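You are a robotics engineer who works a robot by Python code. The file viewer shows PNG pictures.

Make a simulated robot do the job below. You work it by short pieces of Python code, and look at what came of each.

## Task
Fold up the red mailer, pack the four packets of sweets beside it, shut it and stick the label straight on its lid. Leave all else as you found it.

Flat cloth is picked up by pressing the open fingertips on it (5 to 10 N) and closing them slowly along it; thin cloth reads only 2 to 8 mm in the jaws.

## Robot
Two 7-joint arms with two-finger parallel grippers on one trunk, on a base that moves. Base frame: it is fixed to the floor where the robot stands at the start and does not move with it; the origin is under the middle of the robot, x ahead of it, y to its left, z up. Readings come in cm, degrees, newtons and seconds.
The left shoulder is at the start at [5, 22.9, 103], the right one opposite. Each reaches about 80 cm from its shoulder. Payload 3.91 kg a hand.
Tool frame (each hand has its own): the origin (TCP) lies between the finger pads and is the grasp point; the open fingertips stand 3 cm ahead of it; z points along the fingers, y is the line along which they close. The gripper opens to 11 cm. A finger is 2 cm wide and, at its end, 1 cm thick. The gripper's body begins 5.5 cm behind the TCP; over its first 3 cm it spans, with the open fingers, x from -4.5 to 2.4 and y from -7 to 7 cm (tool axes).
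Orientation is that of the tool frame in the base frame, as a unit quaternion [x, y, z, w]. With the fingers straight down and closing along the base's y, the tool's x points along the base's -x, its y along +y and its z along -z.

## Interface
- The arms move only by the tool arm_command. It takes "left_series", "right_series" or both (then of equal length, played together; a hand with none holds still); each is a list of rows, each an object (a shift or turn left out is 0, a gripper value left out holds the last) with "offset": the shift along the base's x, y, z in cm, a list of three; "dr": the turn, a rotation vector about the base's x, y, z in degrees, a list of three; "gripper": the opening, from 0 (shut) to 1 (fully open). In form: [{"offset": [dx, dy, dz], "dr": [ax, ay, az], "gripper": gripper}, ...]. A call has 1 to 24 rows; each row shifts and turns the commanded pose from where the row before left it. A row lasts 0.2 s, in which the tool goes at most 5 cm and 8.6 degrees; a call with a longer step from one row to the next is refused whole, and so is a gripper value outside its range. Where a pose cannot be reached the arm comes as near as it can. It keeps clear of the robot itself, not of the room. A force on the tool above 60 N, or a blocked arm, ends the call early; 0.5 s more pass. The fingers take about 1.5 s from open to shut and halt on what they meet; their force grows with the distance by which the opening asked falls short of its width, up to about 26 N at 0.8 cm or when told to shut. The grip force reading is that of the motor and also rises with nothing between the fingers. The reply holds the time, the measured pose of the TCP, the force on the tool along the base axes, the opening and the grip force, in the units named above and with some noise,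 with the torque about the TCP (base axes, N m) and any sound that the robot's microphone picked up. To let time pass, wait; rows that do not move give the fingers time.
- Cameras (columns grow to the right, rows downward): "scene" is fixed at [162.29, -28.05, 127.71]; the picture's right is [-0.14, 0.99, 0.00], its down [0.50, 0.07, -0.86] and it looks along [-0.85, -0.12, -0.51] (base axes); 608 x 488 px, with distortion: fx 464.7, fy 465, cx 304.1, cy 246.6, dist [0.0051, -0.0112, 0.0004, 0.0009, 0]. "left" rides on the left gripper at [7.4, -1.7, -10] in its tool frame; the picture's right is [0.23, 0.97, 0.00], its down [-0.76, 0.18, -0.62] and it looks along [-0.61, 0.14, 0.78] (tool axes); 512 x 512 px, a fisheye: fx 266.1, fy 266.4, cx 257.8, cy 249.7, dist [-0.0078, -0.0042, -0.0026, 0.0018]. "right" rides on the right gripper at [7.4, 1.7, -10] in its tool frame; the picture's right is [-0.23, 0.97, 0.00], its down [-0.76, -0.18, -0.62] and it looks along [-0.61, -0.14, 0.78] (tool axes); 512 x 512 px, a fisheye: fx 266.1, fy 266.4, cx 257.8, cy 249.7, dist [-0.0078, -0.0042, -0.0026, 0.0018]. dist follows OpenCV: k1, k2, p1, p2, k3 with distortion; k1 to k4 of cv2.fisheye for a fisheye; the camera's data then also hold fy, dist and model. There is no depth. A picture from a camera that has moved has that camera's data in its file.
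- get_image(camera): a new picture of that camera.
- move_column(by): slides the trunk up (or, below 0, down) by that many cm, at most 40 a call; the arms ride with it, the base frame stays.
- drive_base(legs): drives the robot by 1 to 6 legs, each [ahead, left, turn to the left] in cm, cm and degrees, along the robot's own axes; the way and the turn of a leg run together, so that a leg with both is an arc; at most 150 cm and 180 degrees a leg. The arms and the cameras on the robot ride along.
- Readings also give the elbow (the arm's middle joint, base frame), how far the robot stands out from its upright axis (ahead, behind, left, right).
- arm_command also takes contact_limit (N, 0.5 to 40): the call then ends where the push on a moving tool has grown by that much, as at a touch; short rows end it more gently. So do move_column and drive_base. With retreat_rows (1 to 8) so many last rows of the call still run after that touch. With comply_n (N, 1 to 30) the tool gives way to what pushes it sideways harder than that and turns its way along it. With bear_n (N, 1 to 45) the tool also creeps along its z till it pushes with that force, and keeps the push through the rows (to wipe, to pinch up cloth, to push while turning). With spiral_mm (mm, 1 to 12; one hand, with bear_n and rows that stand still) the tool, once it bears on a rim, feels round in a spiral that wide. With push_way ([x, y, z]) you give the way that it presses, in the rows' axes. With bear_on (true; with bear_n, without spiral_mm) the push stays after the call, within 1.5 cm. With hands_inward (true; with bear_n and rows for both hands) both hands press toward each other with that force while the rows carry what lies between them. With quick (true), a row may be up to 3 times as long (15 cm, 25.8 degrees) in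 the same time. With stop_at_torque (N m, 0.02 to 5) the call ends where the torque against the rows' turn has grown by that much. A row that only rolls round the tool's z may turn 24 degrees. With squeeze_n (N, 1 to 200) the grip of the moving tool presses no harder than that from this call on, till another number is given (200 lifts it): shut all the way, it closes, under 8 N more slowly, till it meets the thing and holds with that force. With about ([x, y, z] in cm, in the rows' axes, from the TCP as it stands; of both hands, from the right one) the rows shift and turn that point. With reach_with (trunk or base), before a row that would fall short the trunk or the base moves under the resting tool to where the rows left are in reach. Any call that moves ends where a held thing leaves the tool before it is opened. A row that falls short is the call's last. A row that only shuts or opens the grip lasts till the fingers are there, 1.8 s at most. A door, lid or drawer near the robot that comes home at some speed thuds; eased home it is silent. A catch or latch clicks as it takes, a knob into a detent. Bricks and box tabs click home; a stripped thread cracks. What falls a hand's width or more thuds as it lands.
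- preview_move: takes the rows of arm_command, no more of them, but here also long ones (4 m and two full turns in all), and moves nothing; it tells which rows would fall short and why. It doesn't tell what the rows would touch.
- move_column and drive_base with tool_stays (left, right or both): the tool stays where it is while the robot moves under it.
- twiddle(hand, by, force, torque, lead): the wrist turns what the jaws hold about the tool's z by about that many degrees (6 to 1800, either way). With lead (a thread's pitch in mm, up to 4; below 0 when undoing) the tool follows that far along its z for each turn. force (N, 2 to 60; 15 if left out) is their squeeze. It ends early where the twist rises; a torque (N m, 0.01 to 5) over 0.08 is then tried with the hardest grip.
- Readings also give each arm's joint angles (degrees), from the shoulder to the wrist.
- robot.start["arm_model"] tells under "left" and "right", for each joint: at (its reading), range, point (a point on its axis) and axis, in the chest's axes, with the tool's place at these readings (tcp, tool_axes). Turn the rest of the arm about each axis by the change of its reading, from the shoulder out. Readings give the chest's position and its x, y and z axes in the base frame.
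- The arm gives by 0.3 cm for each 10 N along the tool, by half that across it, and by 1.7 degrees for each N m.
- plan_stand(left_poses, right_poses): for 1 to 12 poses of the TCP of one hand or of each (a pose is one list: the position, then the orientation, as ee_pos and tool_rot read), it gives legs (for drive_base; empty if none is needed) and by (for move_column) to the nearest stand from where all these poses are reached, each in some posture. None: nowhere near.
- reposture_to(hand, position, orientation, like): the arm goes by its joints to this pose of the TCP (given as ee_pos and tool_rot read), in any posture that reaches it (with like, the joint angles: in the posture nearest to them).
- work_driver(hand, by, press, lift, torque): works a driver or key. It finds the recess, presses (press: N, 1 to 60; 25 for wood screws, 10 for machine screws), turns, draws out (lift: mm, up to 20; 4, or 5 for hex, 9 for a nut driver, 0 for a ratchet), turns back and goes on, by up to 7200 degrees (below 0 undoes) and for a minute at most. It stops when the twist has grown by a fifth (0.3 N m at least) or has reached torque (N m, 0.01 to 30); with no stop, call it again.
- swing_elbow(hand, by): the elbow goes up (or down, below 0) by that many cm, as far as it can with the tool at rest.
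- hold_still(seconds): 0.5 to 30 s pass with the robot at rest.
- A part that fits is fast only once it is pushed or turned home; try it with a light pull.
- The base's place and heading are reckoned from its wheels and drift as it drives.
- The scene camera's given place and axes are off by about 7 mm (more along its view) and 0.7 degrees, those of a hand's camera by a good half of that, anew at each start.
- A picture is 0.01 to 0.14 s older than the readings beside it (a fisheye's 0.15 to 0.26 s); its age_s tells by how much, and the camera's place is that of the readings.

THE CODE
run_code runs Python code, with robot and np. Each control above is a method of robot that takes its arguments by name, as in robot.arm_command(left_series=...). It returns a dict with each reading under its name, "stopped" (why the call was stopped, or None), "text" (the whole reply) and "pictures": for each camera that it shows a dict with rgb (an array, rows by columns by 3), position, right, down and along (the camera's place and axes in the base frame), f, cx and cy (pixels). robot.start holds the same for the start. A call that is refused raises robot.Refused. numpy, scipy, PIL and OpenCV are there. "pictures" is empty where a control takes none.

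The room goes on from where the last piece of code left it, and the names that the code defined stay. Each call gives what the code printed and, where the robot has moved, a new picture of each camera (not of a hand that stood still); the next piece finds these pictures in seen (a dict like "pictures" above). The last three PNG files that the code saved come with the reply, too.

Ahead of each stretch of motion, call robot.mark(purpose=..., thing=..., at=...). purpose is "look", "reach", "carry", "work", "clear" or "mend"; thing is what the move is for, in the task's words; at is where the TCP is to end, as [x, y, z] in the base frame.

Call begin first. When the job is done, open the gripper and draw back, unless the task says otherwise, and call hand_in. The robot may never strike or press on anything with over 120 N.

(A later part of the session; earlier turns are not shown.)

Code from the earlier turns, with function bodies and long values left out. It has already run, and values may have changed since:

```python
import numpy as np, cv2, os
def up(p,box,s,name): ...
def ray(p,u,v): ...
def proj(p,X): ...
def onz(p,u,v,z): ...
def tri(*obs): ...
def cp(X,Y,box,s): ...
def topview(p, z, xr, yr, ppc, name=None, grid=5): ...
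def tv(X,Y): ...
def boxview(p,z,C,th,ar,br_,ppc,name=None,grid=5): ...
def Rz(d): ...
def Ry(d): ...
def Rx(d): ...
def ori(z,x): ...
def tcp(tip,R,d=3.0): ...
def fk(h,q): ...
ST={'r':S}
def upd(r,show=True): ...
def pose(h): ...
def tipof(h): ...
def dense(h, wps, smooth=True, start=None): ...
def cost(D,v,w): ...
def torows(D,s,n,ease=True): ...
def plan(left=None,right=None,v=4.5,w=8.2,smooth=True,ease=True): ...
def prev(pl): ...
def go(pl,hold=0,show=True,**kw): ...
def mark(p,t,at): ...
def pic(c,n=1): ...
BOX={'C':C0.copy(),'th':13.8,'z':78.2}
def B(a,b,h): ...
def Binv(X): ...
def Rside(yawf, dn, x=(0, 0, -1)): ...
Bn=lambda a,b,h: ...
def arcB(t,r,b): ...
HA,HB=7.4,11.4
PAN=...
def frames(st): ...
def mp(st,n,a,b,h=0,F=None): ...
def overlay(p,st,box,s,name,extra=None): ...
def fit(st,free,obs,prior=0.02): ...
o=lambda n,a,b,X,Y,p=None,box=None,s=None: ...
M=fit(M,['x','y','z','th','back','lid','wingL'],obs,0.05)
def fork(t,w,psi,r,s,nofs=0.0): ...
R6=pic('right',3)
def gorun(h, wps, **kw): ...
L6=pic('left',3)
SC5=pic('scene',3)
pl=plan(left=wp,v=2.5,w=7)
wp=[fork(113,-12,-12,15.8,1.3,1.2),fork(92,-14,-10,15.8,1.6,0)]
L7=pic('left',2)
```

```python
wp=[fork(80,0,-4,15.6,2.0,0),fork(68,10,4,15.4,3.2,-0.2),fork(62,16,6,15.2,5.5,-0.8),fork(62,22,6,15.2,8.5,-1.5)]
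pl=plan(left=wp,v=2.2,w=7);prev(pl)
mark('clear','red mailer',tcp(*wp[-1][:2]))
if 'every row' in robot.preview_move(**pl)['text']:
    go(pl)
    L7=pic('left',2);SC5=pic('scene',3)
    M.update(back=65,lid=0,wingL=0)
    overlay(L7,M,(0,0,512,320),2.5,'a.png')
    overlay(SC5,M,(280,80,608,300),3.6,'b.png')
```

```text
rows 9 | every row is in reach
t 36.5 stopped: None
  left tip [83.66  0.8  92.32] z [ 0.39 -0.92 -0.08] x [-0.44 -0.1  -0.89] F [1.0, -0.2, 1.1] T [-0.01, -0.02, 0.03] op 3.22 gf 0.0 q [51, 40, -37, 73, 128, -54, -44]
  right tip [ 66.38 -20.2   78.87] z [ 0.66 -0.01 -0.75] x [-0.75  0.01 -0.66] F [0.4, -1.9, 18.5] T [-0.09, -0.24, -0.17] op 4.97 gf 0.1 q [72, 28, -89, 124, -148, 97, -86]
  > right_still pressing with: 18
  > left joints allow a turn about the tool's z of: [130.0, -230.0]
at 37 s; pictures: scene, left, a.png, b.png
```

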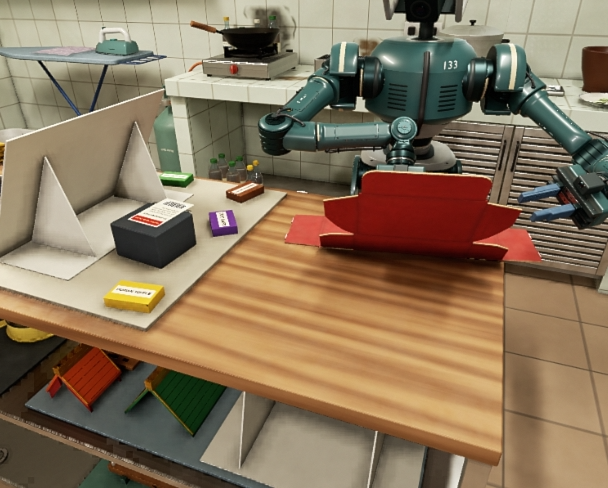

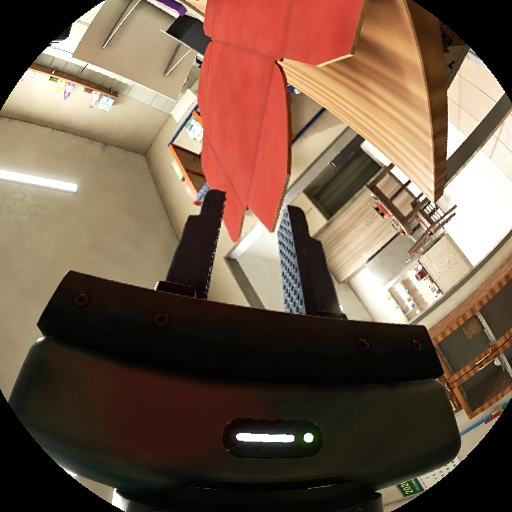

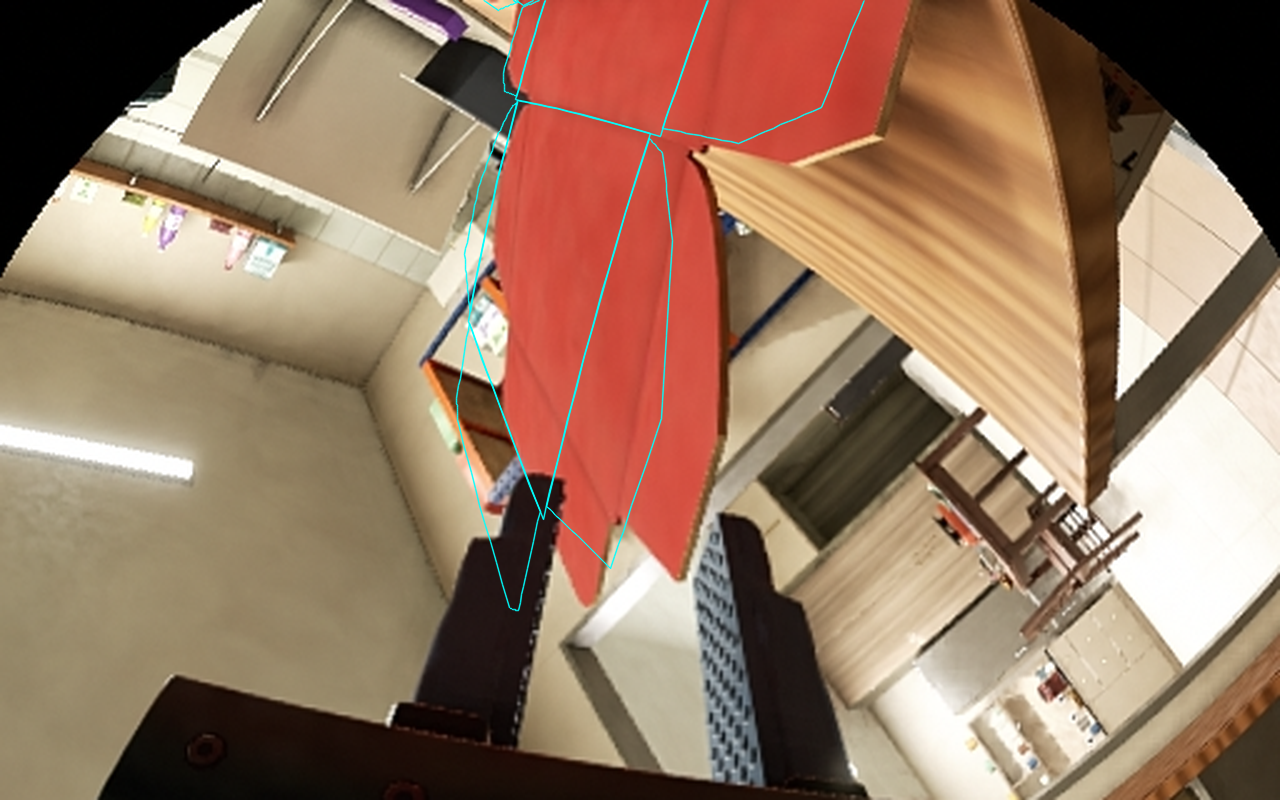

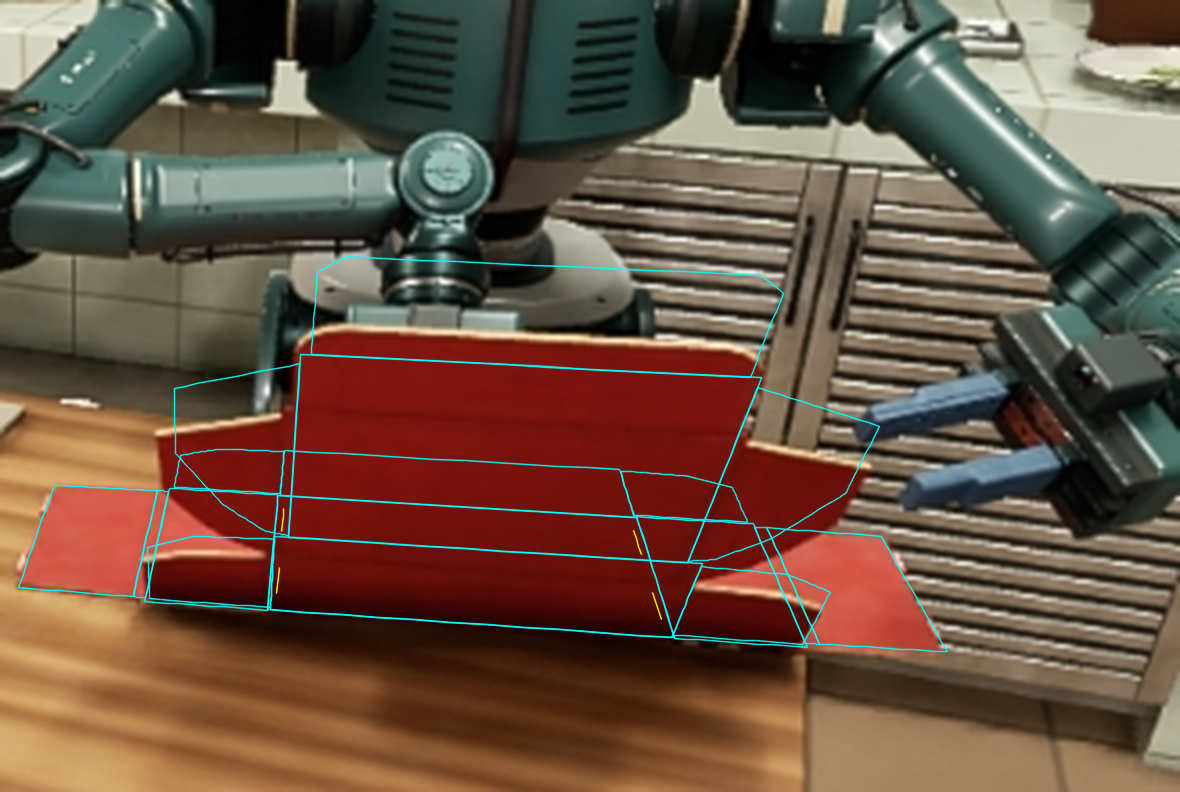

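```python
CUR=(L7,(0,0),2.5)
b2=((280,80),3.6)
obs=[o('lid',14.45,10.5,693,153),o('beL',12.7,18.25,876,134),o('beL',14,15.7,791,163),o('wingL',26,16.55,679,578),o('lid',28.85,10.5,619,521),o('lid',14.45,-10.5,526,101),
 o('wingR',26,-16.55,156,430,SC5,*b2),o('lid',28.85,-10.5,281,407,SC5,*b2),o('wingL',26,16.55,870,464,SC5,*b2),o('flap',35.2,-8,335,324,SC5,*b2),o('flap',35.2,8,718,340,SC5,*b2),o('beL',12.7,18.25,822,606,SC5,*b2),o('beR',12.7,-18.25,143,557,SC5,*b2)]
M.update(back=57)
M=fit(M,['back','lid','wingL','flap'],obs,0.05)
overlay(L7,M,(0,0,512,320),2.5,'a.png')
overlay(SC5,M,(280,80,608,300),3.6,'b.png')
```

```text
{'back': 53.05, 'lid': 5.48, 'wingL': 5.23, 'flap': 0.92} res [[1.2, -4.8], [-4.3, -4.6], [-0.6, -3.0], [-0.2, -6.5], [-0.2, -2.6], [6.7, 0.3], [3.4, 1.0], [4.3, -0.2], [3.9, 0.1], [7.1, -0.4], [8.2, 0.4], [2.8, 1.0], [0.6, 1.9]]
at 37 s; pictures: a.png, b.png
```

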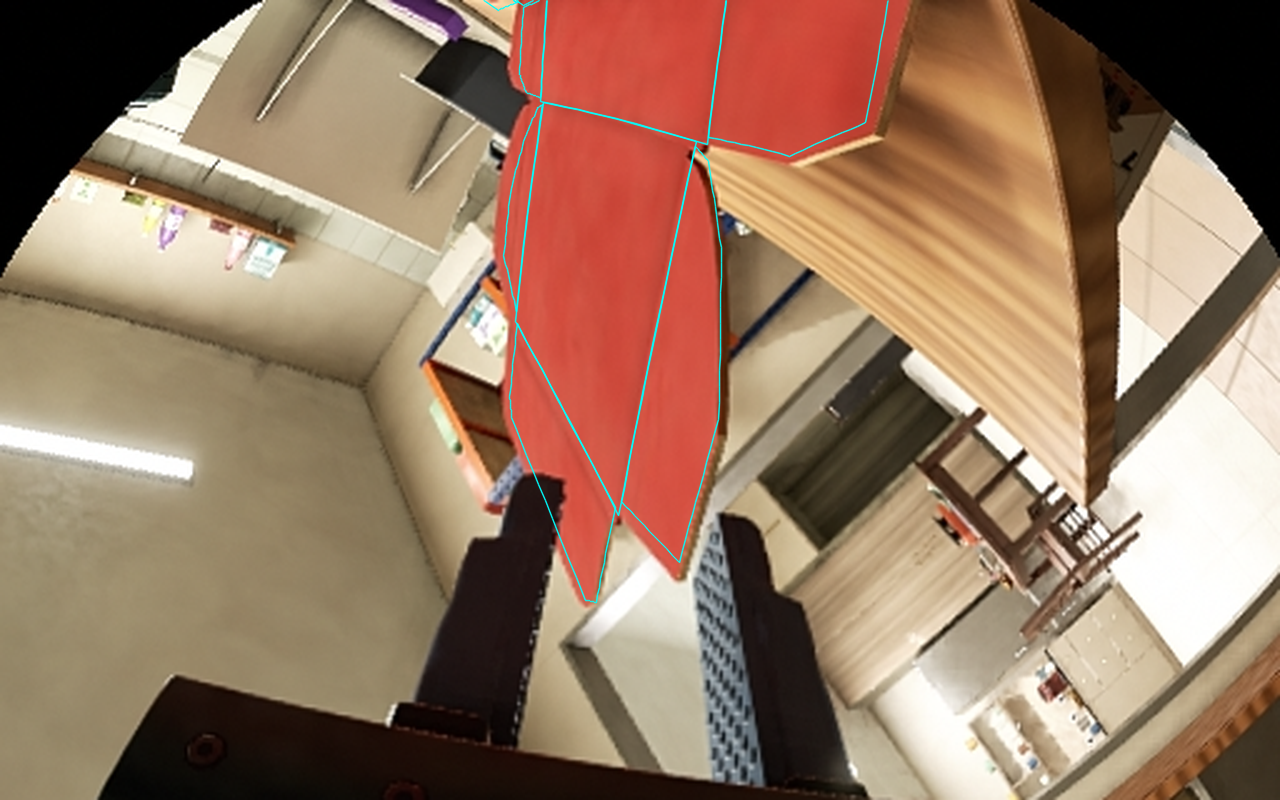

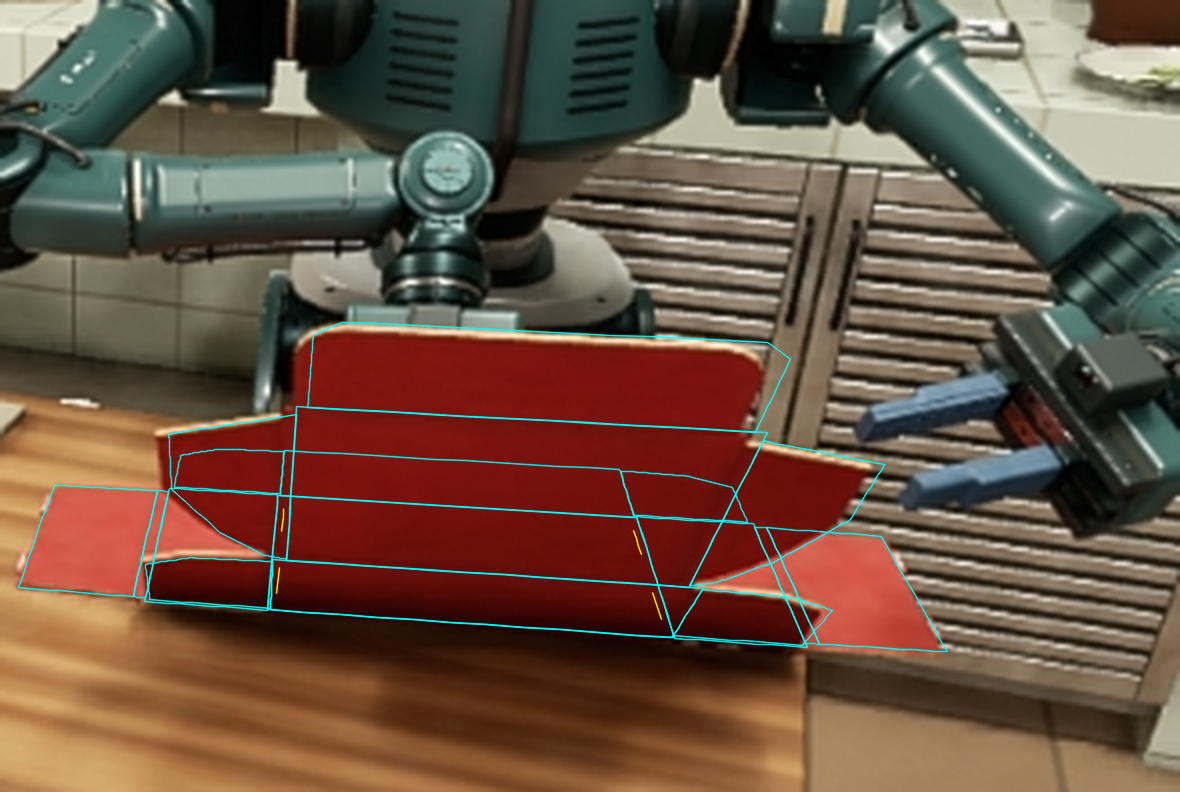

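```python
obs+=[o('inR',6.85,-26.15,17,582,SC5,*b2),o('inR',-6.85,-26.15,53,484,SC5,*b2),o('inL',6.85,26.15,944,650,SC5,*b2),o('inL',-6.85,26.15,885,537,SC5,*b2)]
M=fit(M,['x','y','th','back','lid','wingL'],obs,0.05)
from matplotlib.path import Path as MPath
```

```text
{'x': 70.91, 'y': -18.57, 'th': -1.03, 'back': 53.99, 'lid': 4.1, 'wingL': 6.27} res [[0.6, -2.9], [-4.7, 0.9], [-1.1, 0.7], [-0.3, -9.0], [0.3, -5.0], [4.3, -0.5], [0.3, -0.2], [0.6, -0.9], [1.0, 0.5], [2.6, -0.7], [3.8, 1.0], [1.3, 1.9], [-1.1, 0.4], [-0.6, -0.0], [0.8, -0.8], [0.4, 2.2], [-0.0, 1.2]]
Traceback (most recent call last):
  File "code26", line 4, in <module>
    from matplotlib.path import Path as MPath
ModuleNotFoundError: No module named 'matplotlib'
at 37 s; pictures: none, as the robot has not moved
```

```python
def boxpts(x,y,z,st=0.5):
    g=[np.linspace(a,b,max(2,int(np.ceil((b-a)/st))+1)) for a,b in(x,y,z)]
    X,Y,Z=np.meshgrid(*g,indexing='ij');m=np.zeros(X.shape,bool);m[[0,-1]]=1;m[:,[0,-1]]=1;m[:,:,[0,-1]]=1
    return np.stack([X[m],Y[m],Z[m]],1)
def cyl(r,z,st=0.8):
    a=np.linspace(0,2*np.pi,int(2*np.pi*r/st));zz=np.arange(z[0],z[1]+.01,st);A,Z=np.meshgrid(a,zz);return np.stack([r*np.cos(A).ravel(),r*np.sin(A).ravel(),Z.ravel()],1)
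_body=np.concatenate([boxpts((-2.4,2.4),(-6,6),(-8.5,-5.6)),boxpts((-2.6,2.6),(-6,6),(-12,-8.5),.7),boxpts((-4.5,-2.4),(-1.7,1.7),(-10.5,-6))])
_wr=np.concatenate([cyl(3.7,(-16,-12)),cyl(5,(-24,-16))])
def handparts(h,g):
    s=-1 if h=='left' else 1;g=g/2
    f=np.concatenate([boxpts((-.95,.95),(g,g+1),(-0.3,3),.3),boxpts((-1.05,1.05),(g,g+1.6),(-5.6,-0.3),.4)])
    return {'f+':f,'f-':f*[1,-1,1],'body':_body,'wrist':_wr,'cam':np.concatenate([boxpts((6.2,10.2),(s*1.7-1.9,s*1.7+1.9),(-13,-9.2)),boxpts((3,7),(s*1.2-1,s*1.2+1),(-14,-12))])}
def handworld(h,tip,R,g): return {k:R.apply(v)+tcp(tip,R) for k,v in handparts(h,g).items()}
def polyd(P2,poly):
    poly=np.array(poly,float);d=np.full(len(P2),1e9);sg=[]
    for i in range(len(poly)):
        a,b=poly[i],poly[(i+1)%len(poly)];e=b-a;t=np.clip((P2-a)@e/(e@e),0,1)
        d=np.minimum(d,np.linalg.norm(P2-a-t[:,None]*e,axis=1));sg.append(e[0]*(P2[:,1]-a[1])-e[1]*(P2[:,0]-a[0]))
    sg=np.array(sg);ins=(sg>=-1e-6).all(0)|(sg<=1e-6).all(0);return np.where(ins,0,d)
TU=np.array([0.979,-0.203]);TV=np.array([0.203,0.979]);TO=np.array([60.1,4.3]);TZ=78.0
from scipy.spatial import cKDTree
def clear(h,tip,R,g,st,thr=0.8,other=None):
    F=frames(st);out=[];W=handworld(h,tip,R,g)
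    for k,P in W.items():
        for n,(par,_,_,poly) in PAN.items():
            Rm,t=F[n];Q=(P-t)@Rm
            if np.abs(Q[:,2]).min()>thr+0.5: continue
            d=np.hypot(polyd(Q[:,:2],poly),np.maximum(np.abs(Q[:,2]+0.15)-0.15,0)).min()
            if d<thr: out.append('%s/%s %.1f'%(k,n,d))
        u=(P[:,:2]-TO)@TU;v=(P[:,:2]-TO)@TV
        d=np.sqrt(np.maximum(-u,0)**2+np.maximum(v,0)**2+np.maximum(P[:,2]-TZ,0)**2).min()
        if d<thr: out.append('%s/table %.1f'%(k,d))
    if other is not None:
        T=cKDTree(np.concatenate(list(handworld(*other).values())))
        d=T.query(np.concatenate(list(W.values())))[0].min()
        if d<4: out.append('hands %.1f'%d)
    return out
def now(h): return (h,tipof(h),pose(h)[1],ST['r'][h+'_opening'])
def setbox(M): BOX.update(C=np.array([M['x'],M['y']]),th=M['th'],z=M['z'])
def wristd(h,tip,R):
    c=np.array(ST['r']['chest position']);A=np.array(ST['r']['chest axes']);sh=c+5*A[0]+(22.9 if h=='left' else -22.9)*A[1]
    return round(float(np.linalg.norm(tcp(tip,R,22)-sh)),1)
setbox(M)
def backpush(t,r,b,off,tl=None):
    t=np.radians(t);tl=t if tl is None else np.radians(tl)
    er=np.array([np.cos(t),0,np.sin(t)]);el=np.array([np.cos(tl),0,np.sin(tl)]);no=np.array([np.sin(tl),0,-np.cos(tl)])
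    return B(*(np.array([HA,b,0])+7.05*er+(r-7.05)*el+off*no))
seq=[(54,59,8.8,20,2.6,14,5),(54,59,8.6,14,2.4,14,5),(56,60,8.5,10.2,1.9,12,6),(75,78,8.5,9.8,1.4,2,12),(95,98,8.4,9.8,1.35,-5,18),(120,123,8.3,9.8,1.45,-10,24),(145,130,8.0,9.5,1.6,-14,33),(168,130,7.8,9.3,1.7,-16,42)]
for t,tl,r_,b,off,yf,dn in seq:
    tip=backpush(t,r_,b,off,tl);R=Rside(yf,dn)
    print(t,Binv(tip),wristd('left',tip,R),clear('left',tip,R,0,dict(M,back=t,lid=tl-t),other=now('right')),'| holder',clear(*now('right'),dict(M,back=t,lid=tl-t))[2:])
```

```text
54 [14.67 20.    5.86] 59.0 [] | holder ['f-/base 0.0', 'f-/table 0.2']
54 [14.4 14.   5.8] 57.5 ['cam/inL 0.5'] | holder ['f-/base 0.0', 'f-/table 0.2']
56 [13.71 10.2   6.15] 56.9 ['f+/wingL 0.5', 'f-/lid 0.2', 'f-/beL 0.0', 'f-/wingL 0.0', 'body/beL 0.3', 'cam/inL 0.0'] | holder ['f-/base 0.0', 'f-/table 0.2']
75 [10.9   9.8   7.94] 56.8 ['f-/back 0.5', 'f-/lid 0.0', 'f-/wingL 0.0', 'cam/inL 0.5'] | holder ['f-/base 0.0', 'f-/table 0.2']
95 [7.93 9.8  8.55] 55.8 ['f-/back 0.6', 'f-/lid 0.0', 'f-/wingL 0.0'] | holder ['f-/base 0.0', 'f-/table 0.2']
120 [4.41 9.8  7.94] 53.7 ['f+/lid 0.7', 'f-/lid 0.0', 'f-/wingL 0.0'] | holder ['f-/base 0.0', 'f-/table 0.2']
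145 [2.24 9.5  5.8 ] 52.3 ['f-/back 0.7', 'f-/lid 0.1', 'f-/wingL 0.3'] | holder ['f-/base 0.0', 'f-/table 0.2']
168 [1.32 9.3  3.13] 51.4 ['f-/back 0.7', 'f-/lid 0.3', 'f-/wingL 0.5'] | holder ['f-/base 0.0', 'f-/table 0.2', 'body/lid 0.1', 'body/flap 0.2']
at 37 s; pictures: none, as the robot has not moved
```

```python
def Rs2(yf,dn,rho): return Rz(BOX['th'])*Rside(yf,dn,(-np.sin(np.radians(rho)),0,-np.cos(np.radians(rho))))
seq=[(54,58,11,19.5,2.6,16,5,45),(54,58,9.2,15.5,2.7,12,6,48),(55,59,8.8,11.8,2.3,8,8,48),(60,64,8.7,10.2,1.7,5,10,42),(75,78,8.6,9.9,1.45,0,14,25),(95,98,8.5,9.8,1.35,-6,19,0),(120,123,8.3,9.7,1.45,-11,25,-8),(145,130,8.0,9.5,1.55,-14,33,-8),(168,130,7.8,9.3,1.6,-16,42,-5)]
wp=[]
for t,tl,r_,b,off,yf,dn,rho in seq:
    tip=backpush(t,r_,b,off,tl);R=Rs2(yf,dn,rho);wp.append((tip,R,0))
    print(t,Binv(tip),wristd('left',tip,R),clear('left',tip,R,0,dict(M,back=t,lid=tl-t),other=now('right')))
wp[0]=(wp[0][0],wp[0][1],1.0)
prev(plan(left=wp,v=2,w=6))
```

```text
54 [15.84 19.5   7.68] 59.1 []
54 [14.97 15.5   6.1 ] 59.2 ['cam/inL 0.5']
55 [14.32 11.8   6.09] 59.3 ['f-/wingL 0.6']
60 [13.18 10.2   6.84] 58.7 ['f-/lid 0.1', 'f-/wingL 0.0']
75 [10.97  9.9   8.02] 57.8 ['f-/lid 0.0', 'f-/wingL 0.0']
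95 [7.92 9.8  8.65] 56.4 ['f-/back 0.7', 'f-/lid 0.0', 'f-/wingL 0.0']
120 [4.41 9.7  7.94] 54.2 ['f-/back 0.8', 'f-/lid 0.0', 'f-/wingL 0.1']
145 [2.2  9.5  5.77] 52.6 ['f-/back 0.6', 'f-/lid 0.1', 'f-/wingL 0.3']
168 [1.25 9.3  3.07] 51.6 ['f+/back 0.8', 'f-/back 0.5', 'f-/lid 0.3', 'f-/wingL 0.4']
rows 24 | every row is in reach
at 37 s; pictures: scene
```

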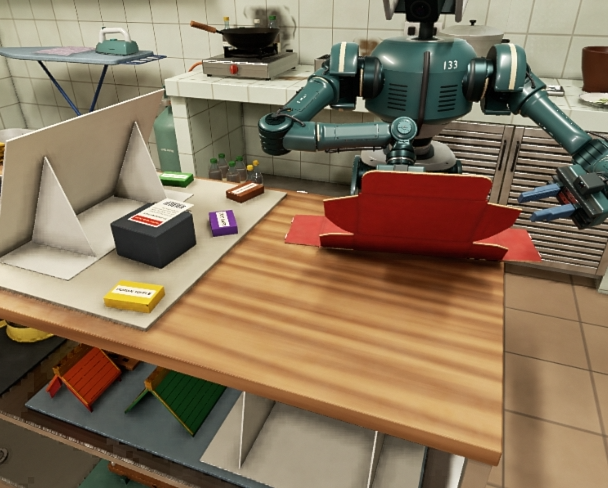

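```python
seq=[(54,58,11,19.5,2.6,16,5,48),(54,58,9.2,15.5,2.7,12,6,54),(55,59,8.8,11.8,2.3,8,8,54),(60,64,8.7,10.1,1.7,5,10,45),(75,78,8.6,9.6,1.45,0,15,25),(95,98,8.5,9.4,1.35,-6,20,0),(120,123,8.3,9.3,1.45,-11,25,-8),(145,130,8.0,9.2,1.55,-14,33,-8),(168,130,7.8,9.0,1.6,-16,42,-5)]
wp=[(backpush(t,r_,b,off,tl),Rs2(yf,dn,rho),0) for t,tl,r_,b,off,yf,dn,rho in seq]
wp[0]=(wp[0][0],wp[0][1],0.8)
mark('work','red mailer',tcp(*wp[-1][:2]))
upd(robot.arm_command(right_series=[{},{}],bear_n=28,push_way=[0,0,-1],bear_on=True),False)
go(plan(left=wp[:7],v=2,w=7),hold=2)
SC6=pic('scene',2)
overlay(SC6,dict(M,back=120,lid=3),(280,80,608,300),3.6,'a.png')
```

```text
t 41.9 stopped: None
  left tip [75.37 -9.45 86.25] z [-0.19 -0.89 -0.42] x [ 0.24  0.37 -0.9 ] F [0.7, 3.2, 2.3] T [-0.06, 0.0, -0.05] op 0.0 gf 20.3 q [62, 26, -49, 63, 118, -84, -84]
  right tip [ 66.37 -20.21  78.86] z [ 0.67 -0.01 -0.74] x [-0.74  0.01 -0.67] F [-1.0, -3.4, 27.3] T [-0.14, -0.33, -0.2] op 4.97 gf 0.1 q [72, 28, -90, 124, -149, 97, -86]
  > left_mean force: [1.23, 2.47, 0.2]
  > right_mean force: [-0.47, -3.56, 27.23]
  > right_still pressing with: 28
  > left joints allow a turn about the tool's z of: [90.0, -270.0]
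at 42 s; pictures: scene, left, a.png
```

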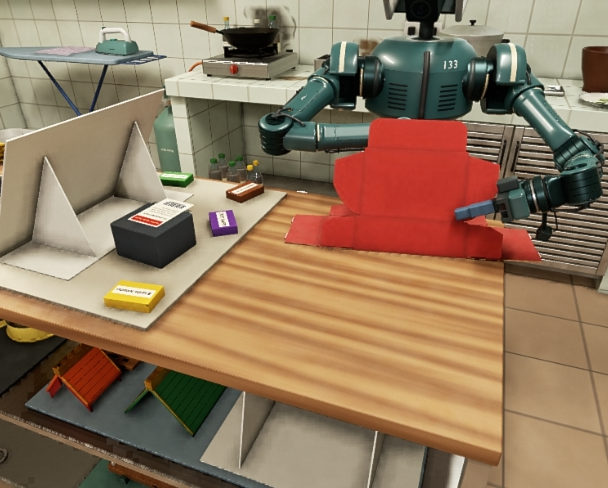

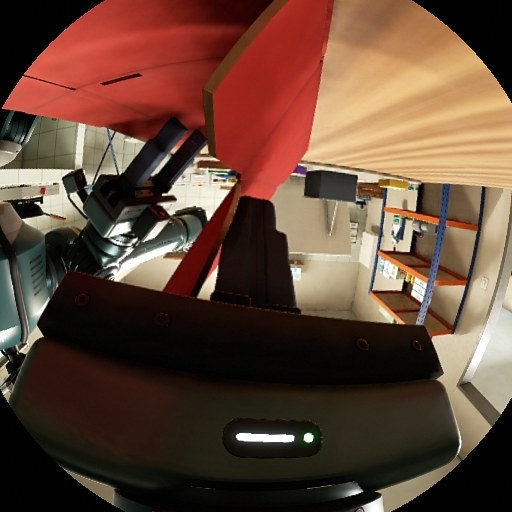

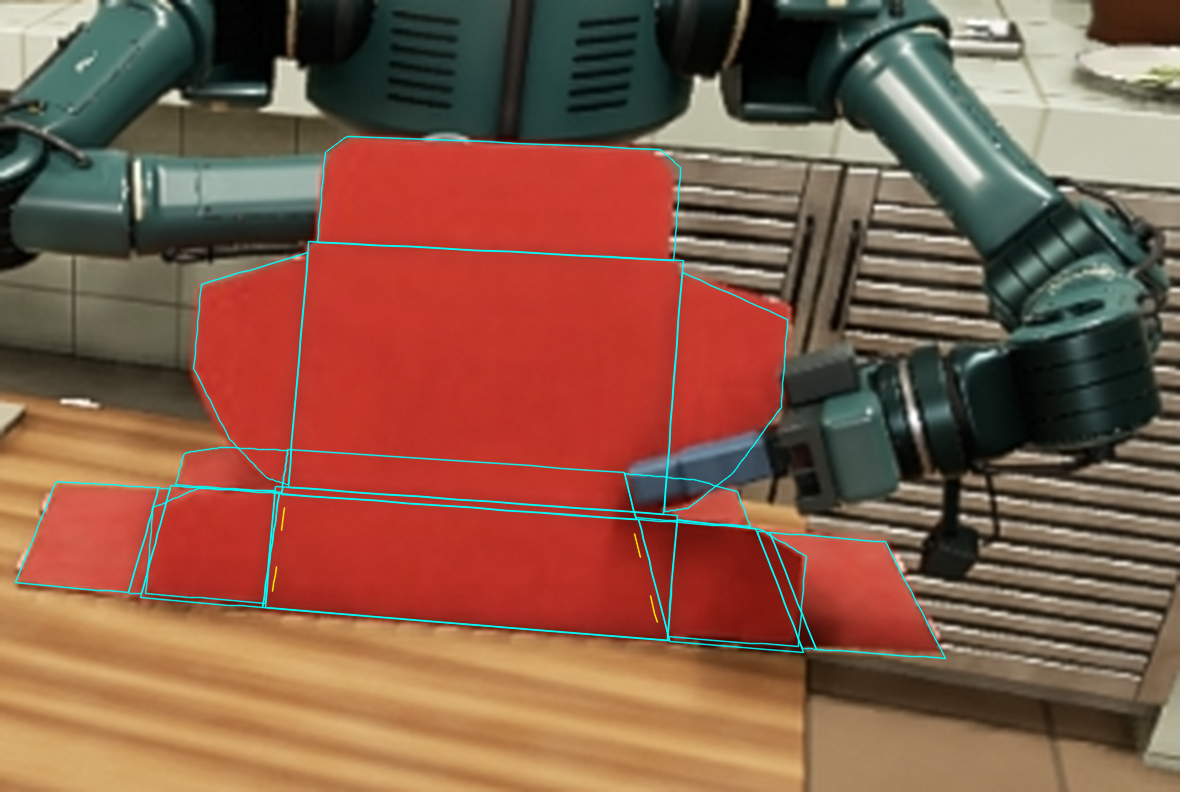

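```python
go(plan(left=wp[7:],v=1.6,w=7),hold=3)
SC6=pic('scene',2)
overlay(SC6,dict(M,back=168,lid=-38),(280,80,608,300),3.6,'a.png')
L8=pic('left',2)
overlay(L8,dict(M,back=168,lid=-38),(0,0,512,320),2.2,'b.png')
```

```text
t 44.0 stopped: None
  left tip [72.36 -9.52 82.53] z [-0.21 -0.72 -0.66] x [ 0.3   0.6  -0.75] F [1.3, -1.4, 20.3] T [-0.29, 0.19, 0.03] op 0.0 gf 20.3 q [64, 28, -56, 72, 107, -84, -76]
  right tip [ 66.47 -20.21  78.84] z [ 0.68 -0.01 -0.74] x [-0.74  0.01 -0.68] F [1.2, -2.1, 27.9] T [-0.17, -0.57, -0.18] op 4.97 gf 0.0 q [72, 28, -90, 124, -150, 97, -86]
  > left_mean force: [-0.61, 0.18, 25.48]
  > right_mean force: [1.09, -2.19, 27.03]
  > right_still pressing with: 28
  > left joints allow a turn about the tool's z of: [90.0, -270.0]
at 45 s; pictures: scene, left, a.png, b.png
```

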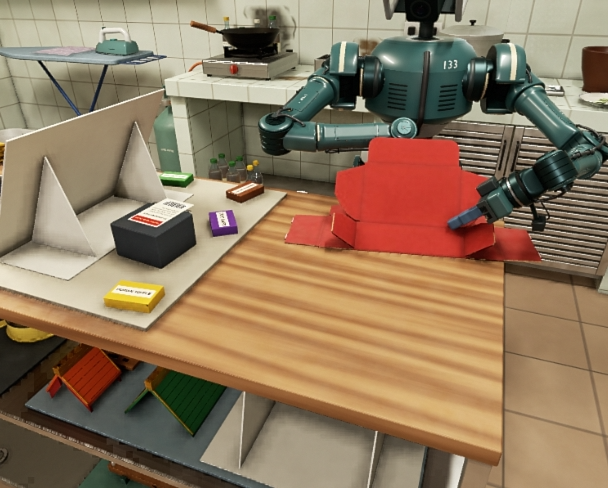

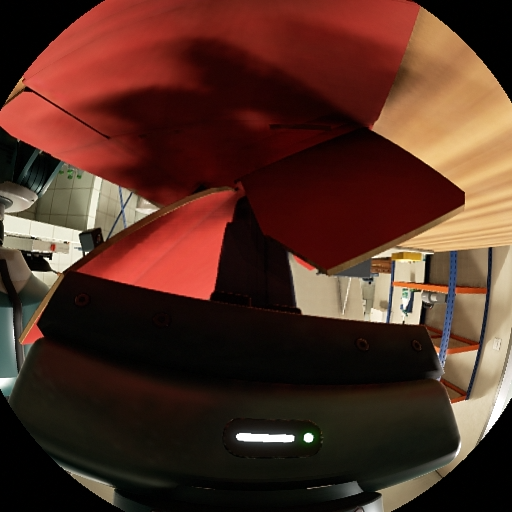

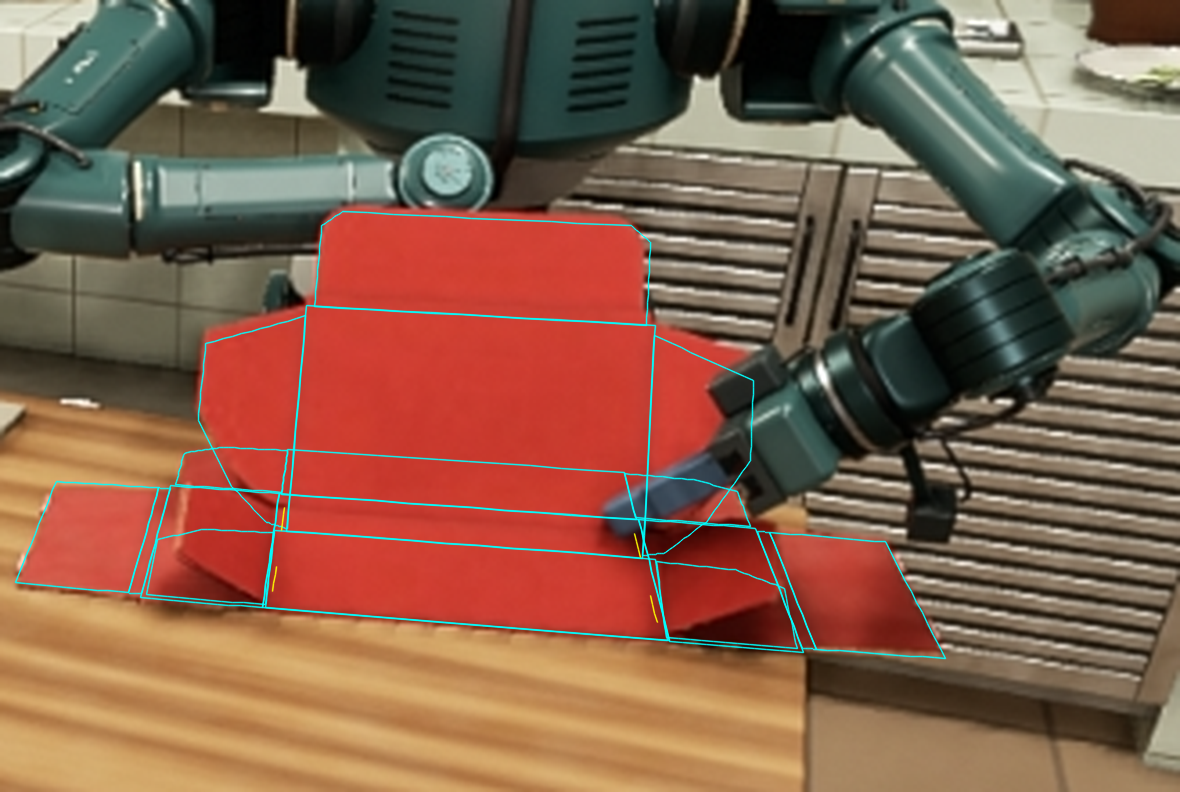

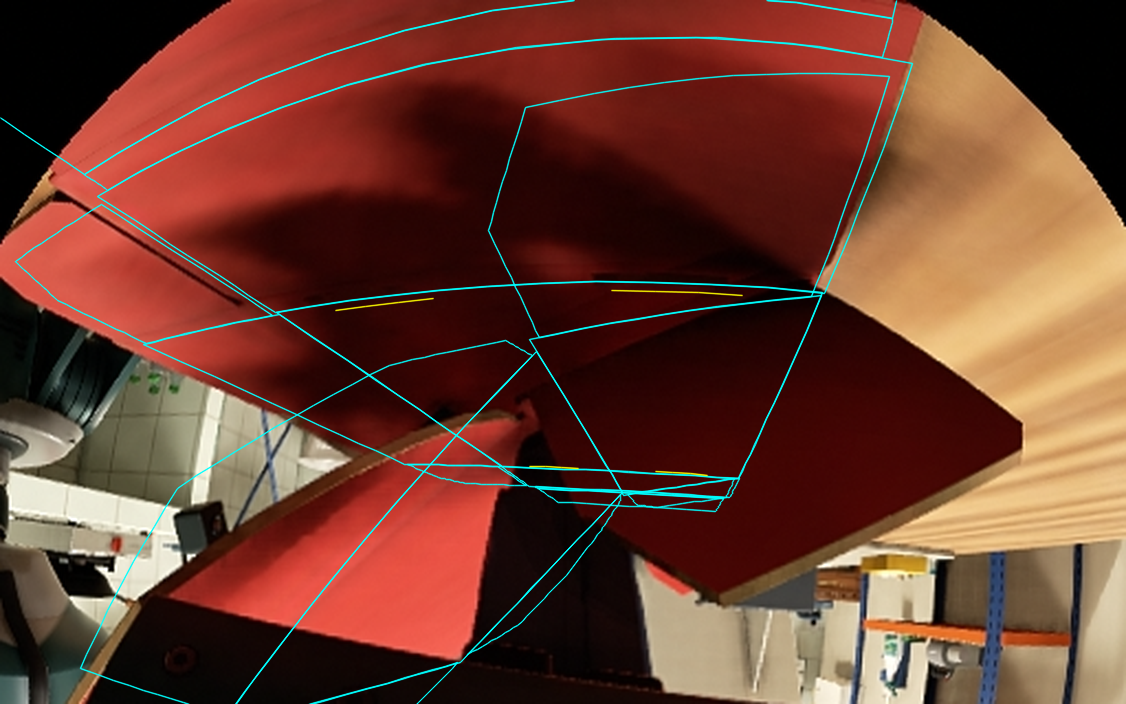

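```python
seq2=[(140,128,8.0,9.4,1.6,-13,32,-8),(118,118,8.3,9.6,1.5,-9,25,-8),(95,95,8.6,9.8,1.5,-3,19,5),(76,76,8.9,10.2,1.7,3,14,28),(64,64,9.2,10.6,2.4,8,10,45)]
wp2=[(backpush(t,r_,b,off,tl),Rs2(yf,dn,rho),0) for t,tl,r_,b,off,yf,dn,rho in seq2]
mark('clear','red mailer',tcp(*wp2[-1][:2]))
go(plan(left=wp2,v=2.2,w=8),hold=2)
SC6=pic('scene',2)
overlay(SC6,dict(M,back=66,lid=-5),(280,80,608,300),3.6,'a.png')
L8=pic('left',2)
overlay(L8,dict(M,back=66,lid=-5),(0,0,512,320),2.2,'b.png')
R8=pic('right',2)
overlay(R8,dict(M,back=66,lid=-5),(0,100,512,330),2.4,'c.png')
```

```text
t 48.9 stopped: None
  left tip [84.66 -8.17 84.16] z [ 0.1  -0.98 -0.18] x [-0.72  0.05 -0.7 ] F [-0.5, -0.4, -0.5] T [-0.01, 0.0, -0.02] op 0.0 gf 20.1 q [61, 19, -45, 40, 127, -74, -43]
  right tip [ 66.47 -20.19  78.83] z [ 0.67 -0.01 -0.74] x [-0.74  0.01 -0.67] F [-1.0, -3.4, 28.8] T [-0.18, -0.35, -0.19] op 4.97 gf 0.1 q [72, 28, -90, 124, -149, 97, -86]
  > left_mean force: [0.25, -0.16, 0.16]
  > right_mean force: [-0.98, -3.57, 28.45]
  > right_still pressing with: 28
  > left joints allow a turn about the tool's z of: [130.0, -220.0]
at 49 s; pictures: scene, left, a.png, b.png, c.png
```

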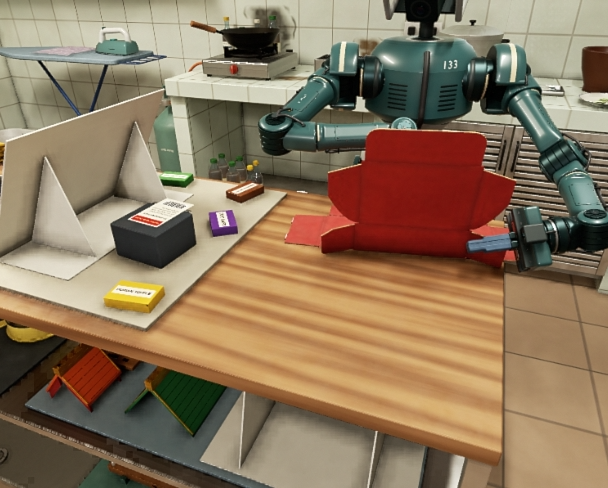

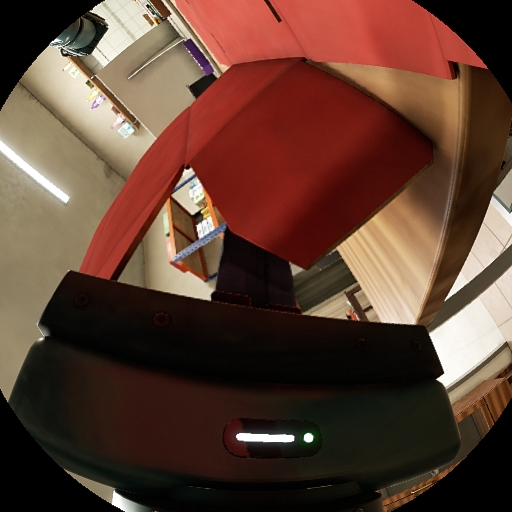

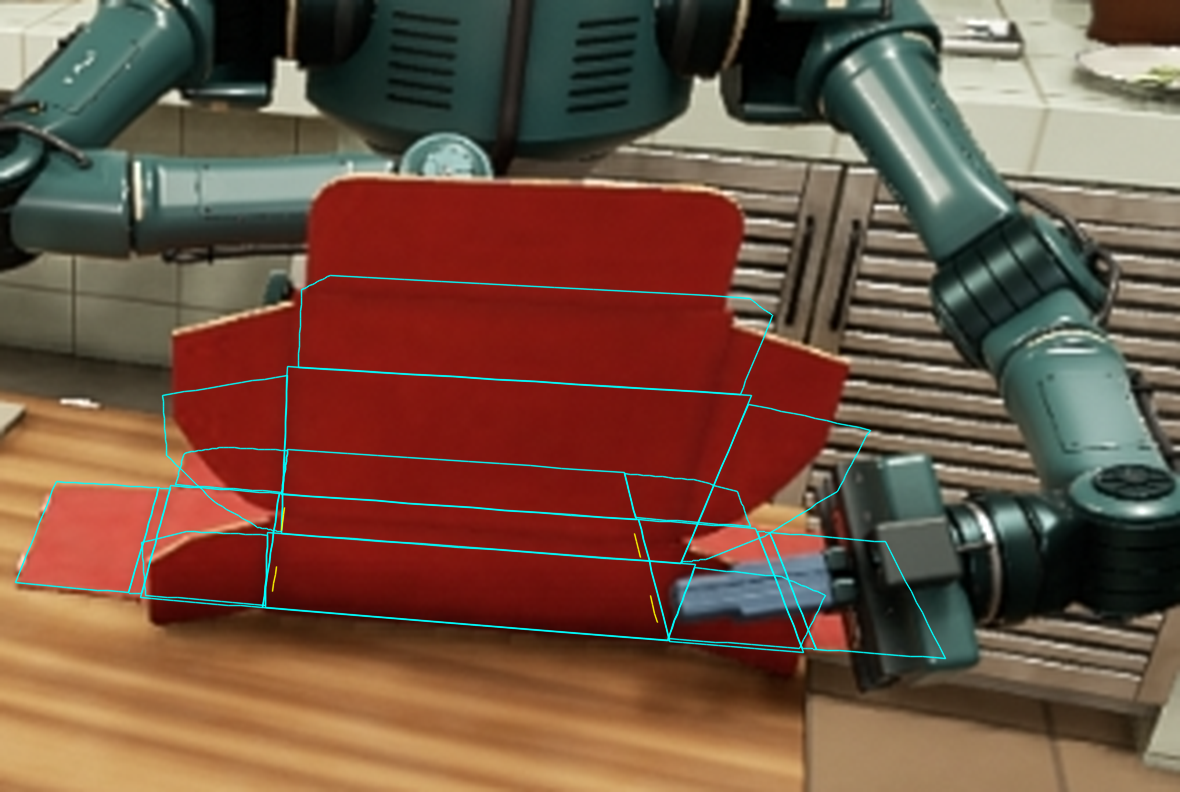

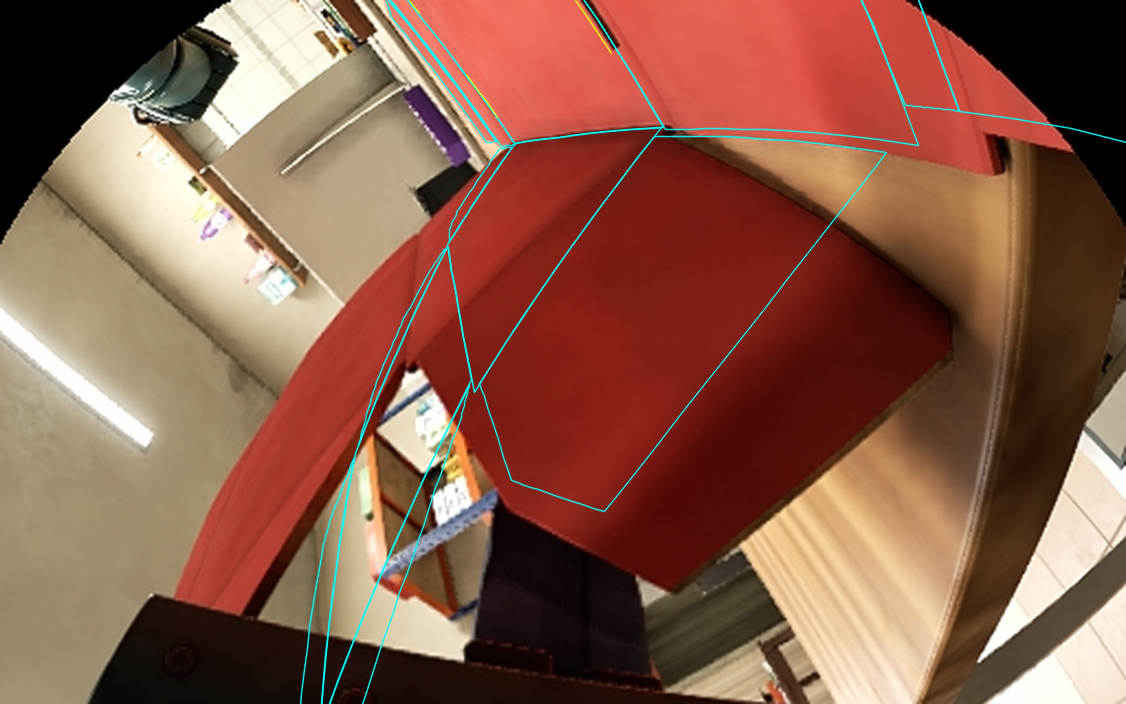

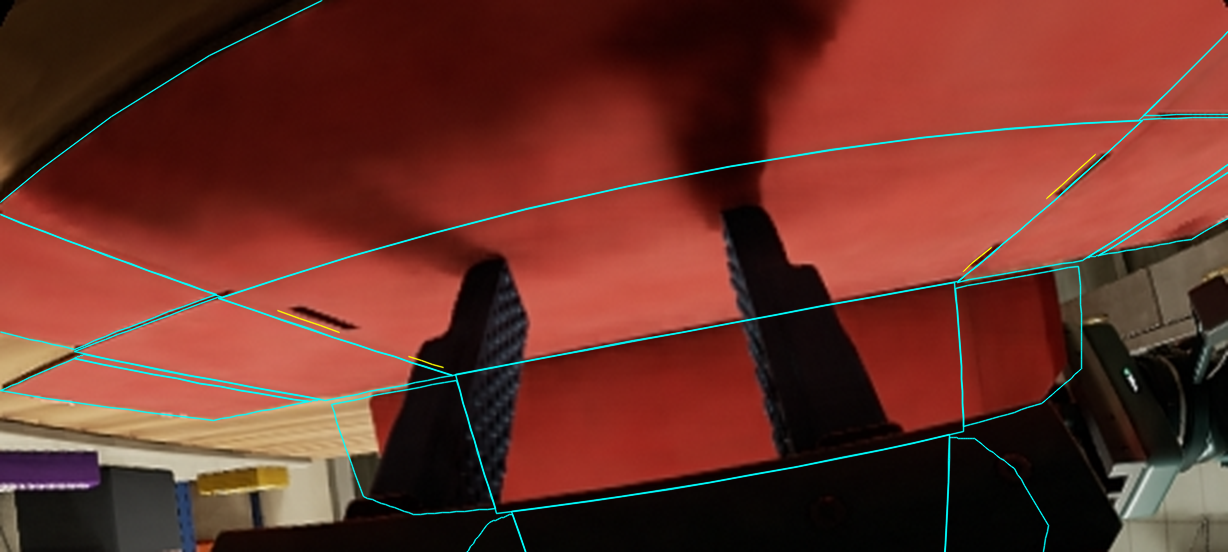

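```python
CUR=(L8,(0,0),2.2)
obs=[o('lid',14.45,10.5,408,366),o('back',7.65,11.25,668,133),o('beL',12.7,18.25,672,588),o('beL',14,15.7,512,516),o('outL',7.45,18.55,995,173),o('base',7.4,-11.4,503,148),
 o('wingR',26,-16.55,172,331,SC6,*b2),o('lid',28.85,-10.5,293,294,SC6,*b2),o('wingL',26,16.55,850,366,SC6,*b2),o('flap',35.2,-8,350,174,SC6,*b2),o('flap',35.2,8,705,186,SC6,*b2),o('beR',12.7,-18.25,151,556,SC6,*b2),o('beR',7.65,-18.25,150,626,SC6,*b2),o('beL',7.65,18.25,797,678,SC6,*b2),
 o('inR',6.85,-26.15,17,582,SC6,*b2),o('inR',-6.85,-26.15,53,484,SC6,*b2)]
M.update(back=77,lid=0,beL=-20,beR=-20)
M=fit(M,['x','y','th','back','lid','wingL','beL','beR'],obs,0.05)
overlay(L8,M,(0,0,512,320),2.2,'a.png')
overlay(SC6,M,(280,80,608,300),3.6,'b.png')
print(mp(M,'beL',7.65,18.25,-0.3),mp(M,'beR',7.65,-18.25,-0.3))
```

```text
{'x': 71.14, 'y': -18.0, 'th': -1.03, 'back': 78.98, 'lid': -1.33, 'wingL': 6.34, 'beL': -20.78, 'beR': -19.4} res [[5.8, -3.4], [-0.4, 4.6], [-1.0, 0.6], [2.7, -2.7], [-14.3, 0.0], [6.8, -0.9], [3.6, 0.1], [4.1, -1.2], [4.8, -0.6], [5.4, -0.1], [6.4, 1.0], [1.3, 0.0], [1.6, -0.6], [3.2, 0.8], [1.8, 0.7], [3.0, -0.3]]
[81.62 -0.5  77.97] [ 80.83 -35.93  78.  ]
at 49 s; pictures: a.png, b.png
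```

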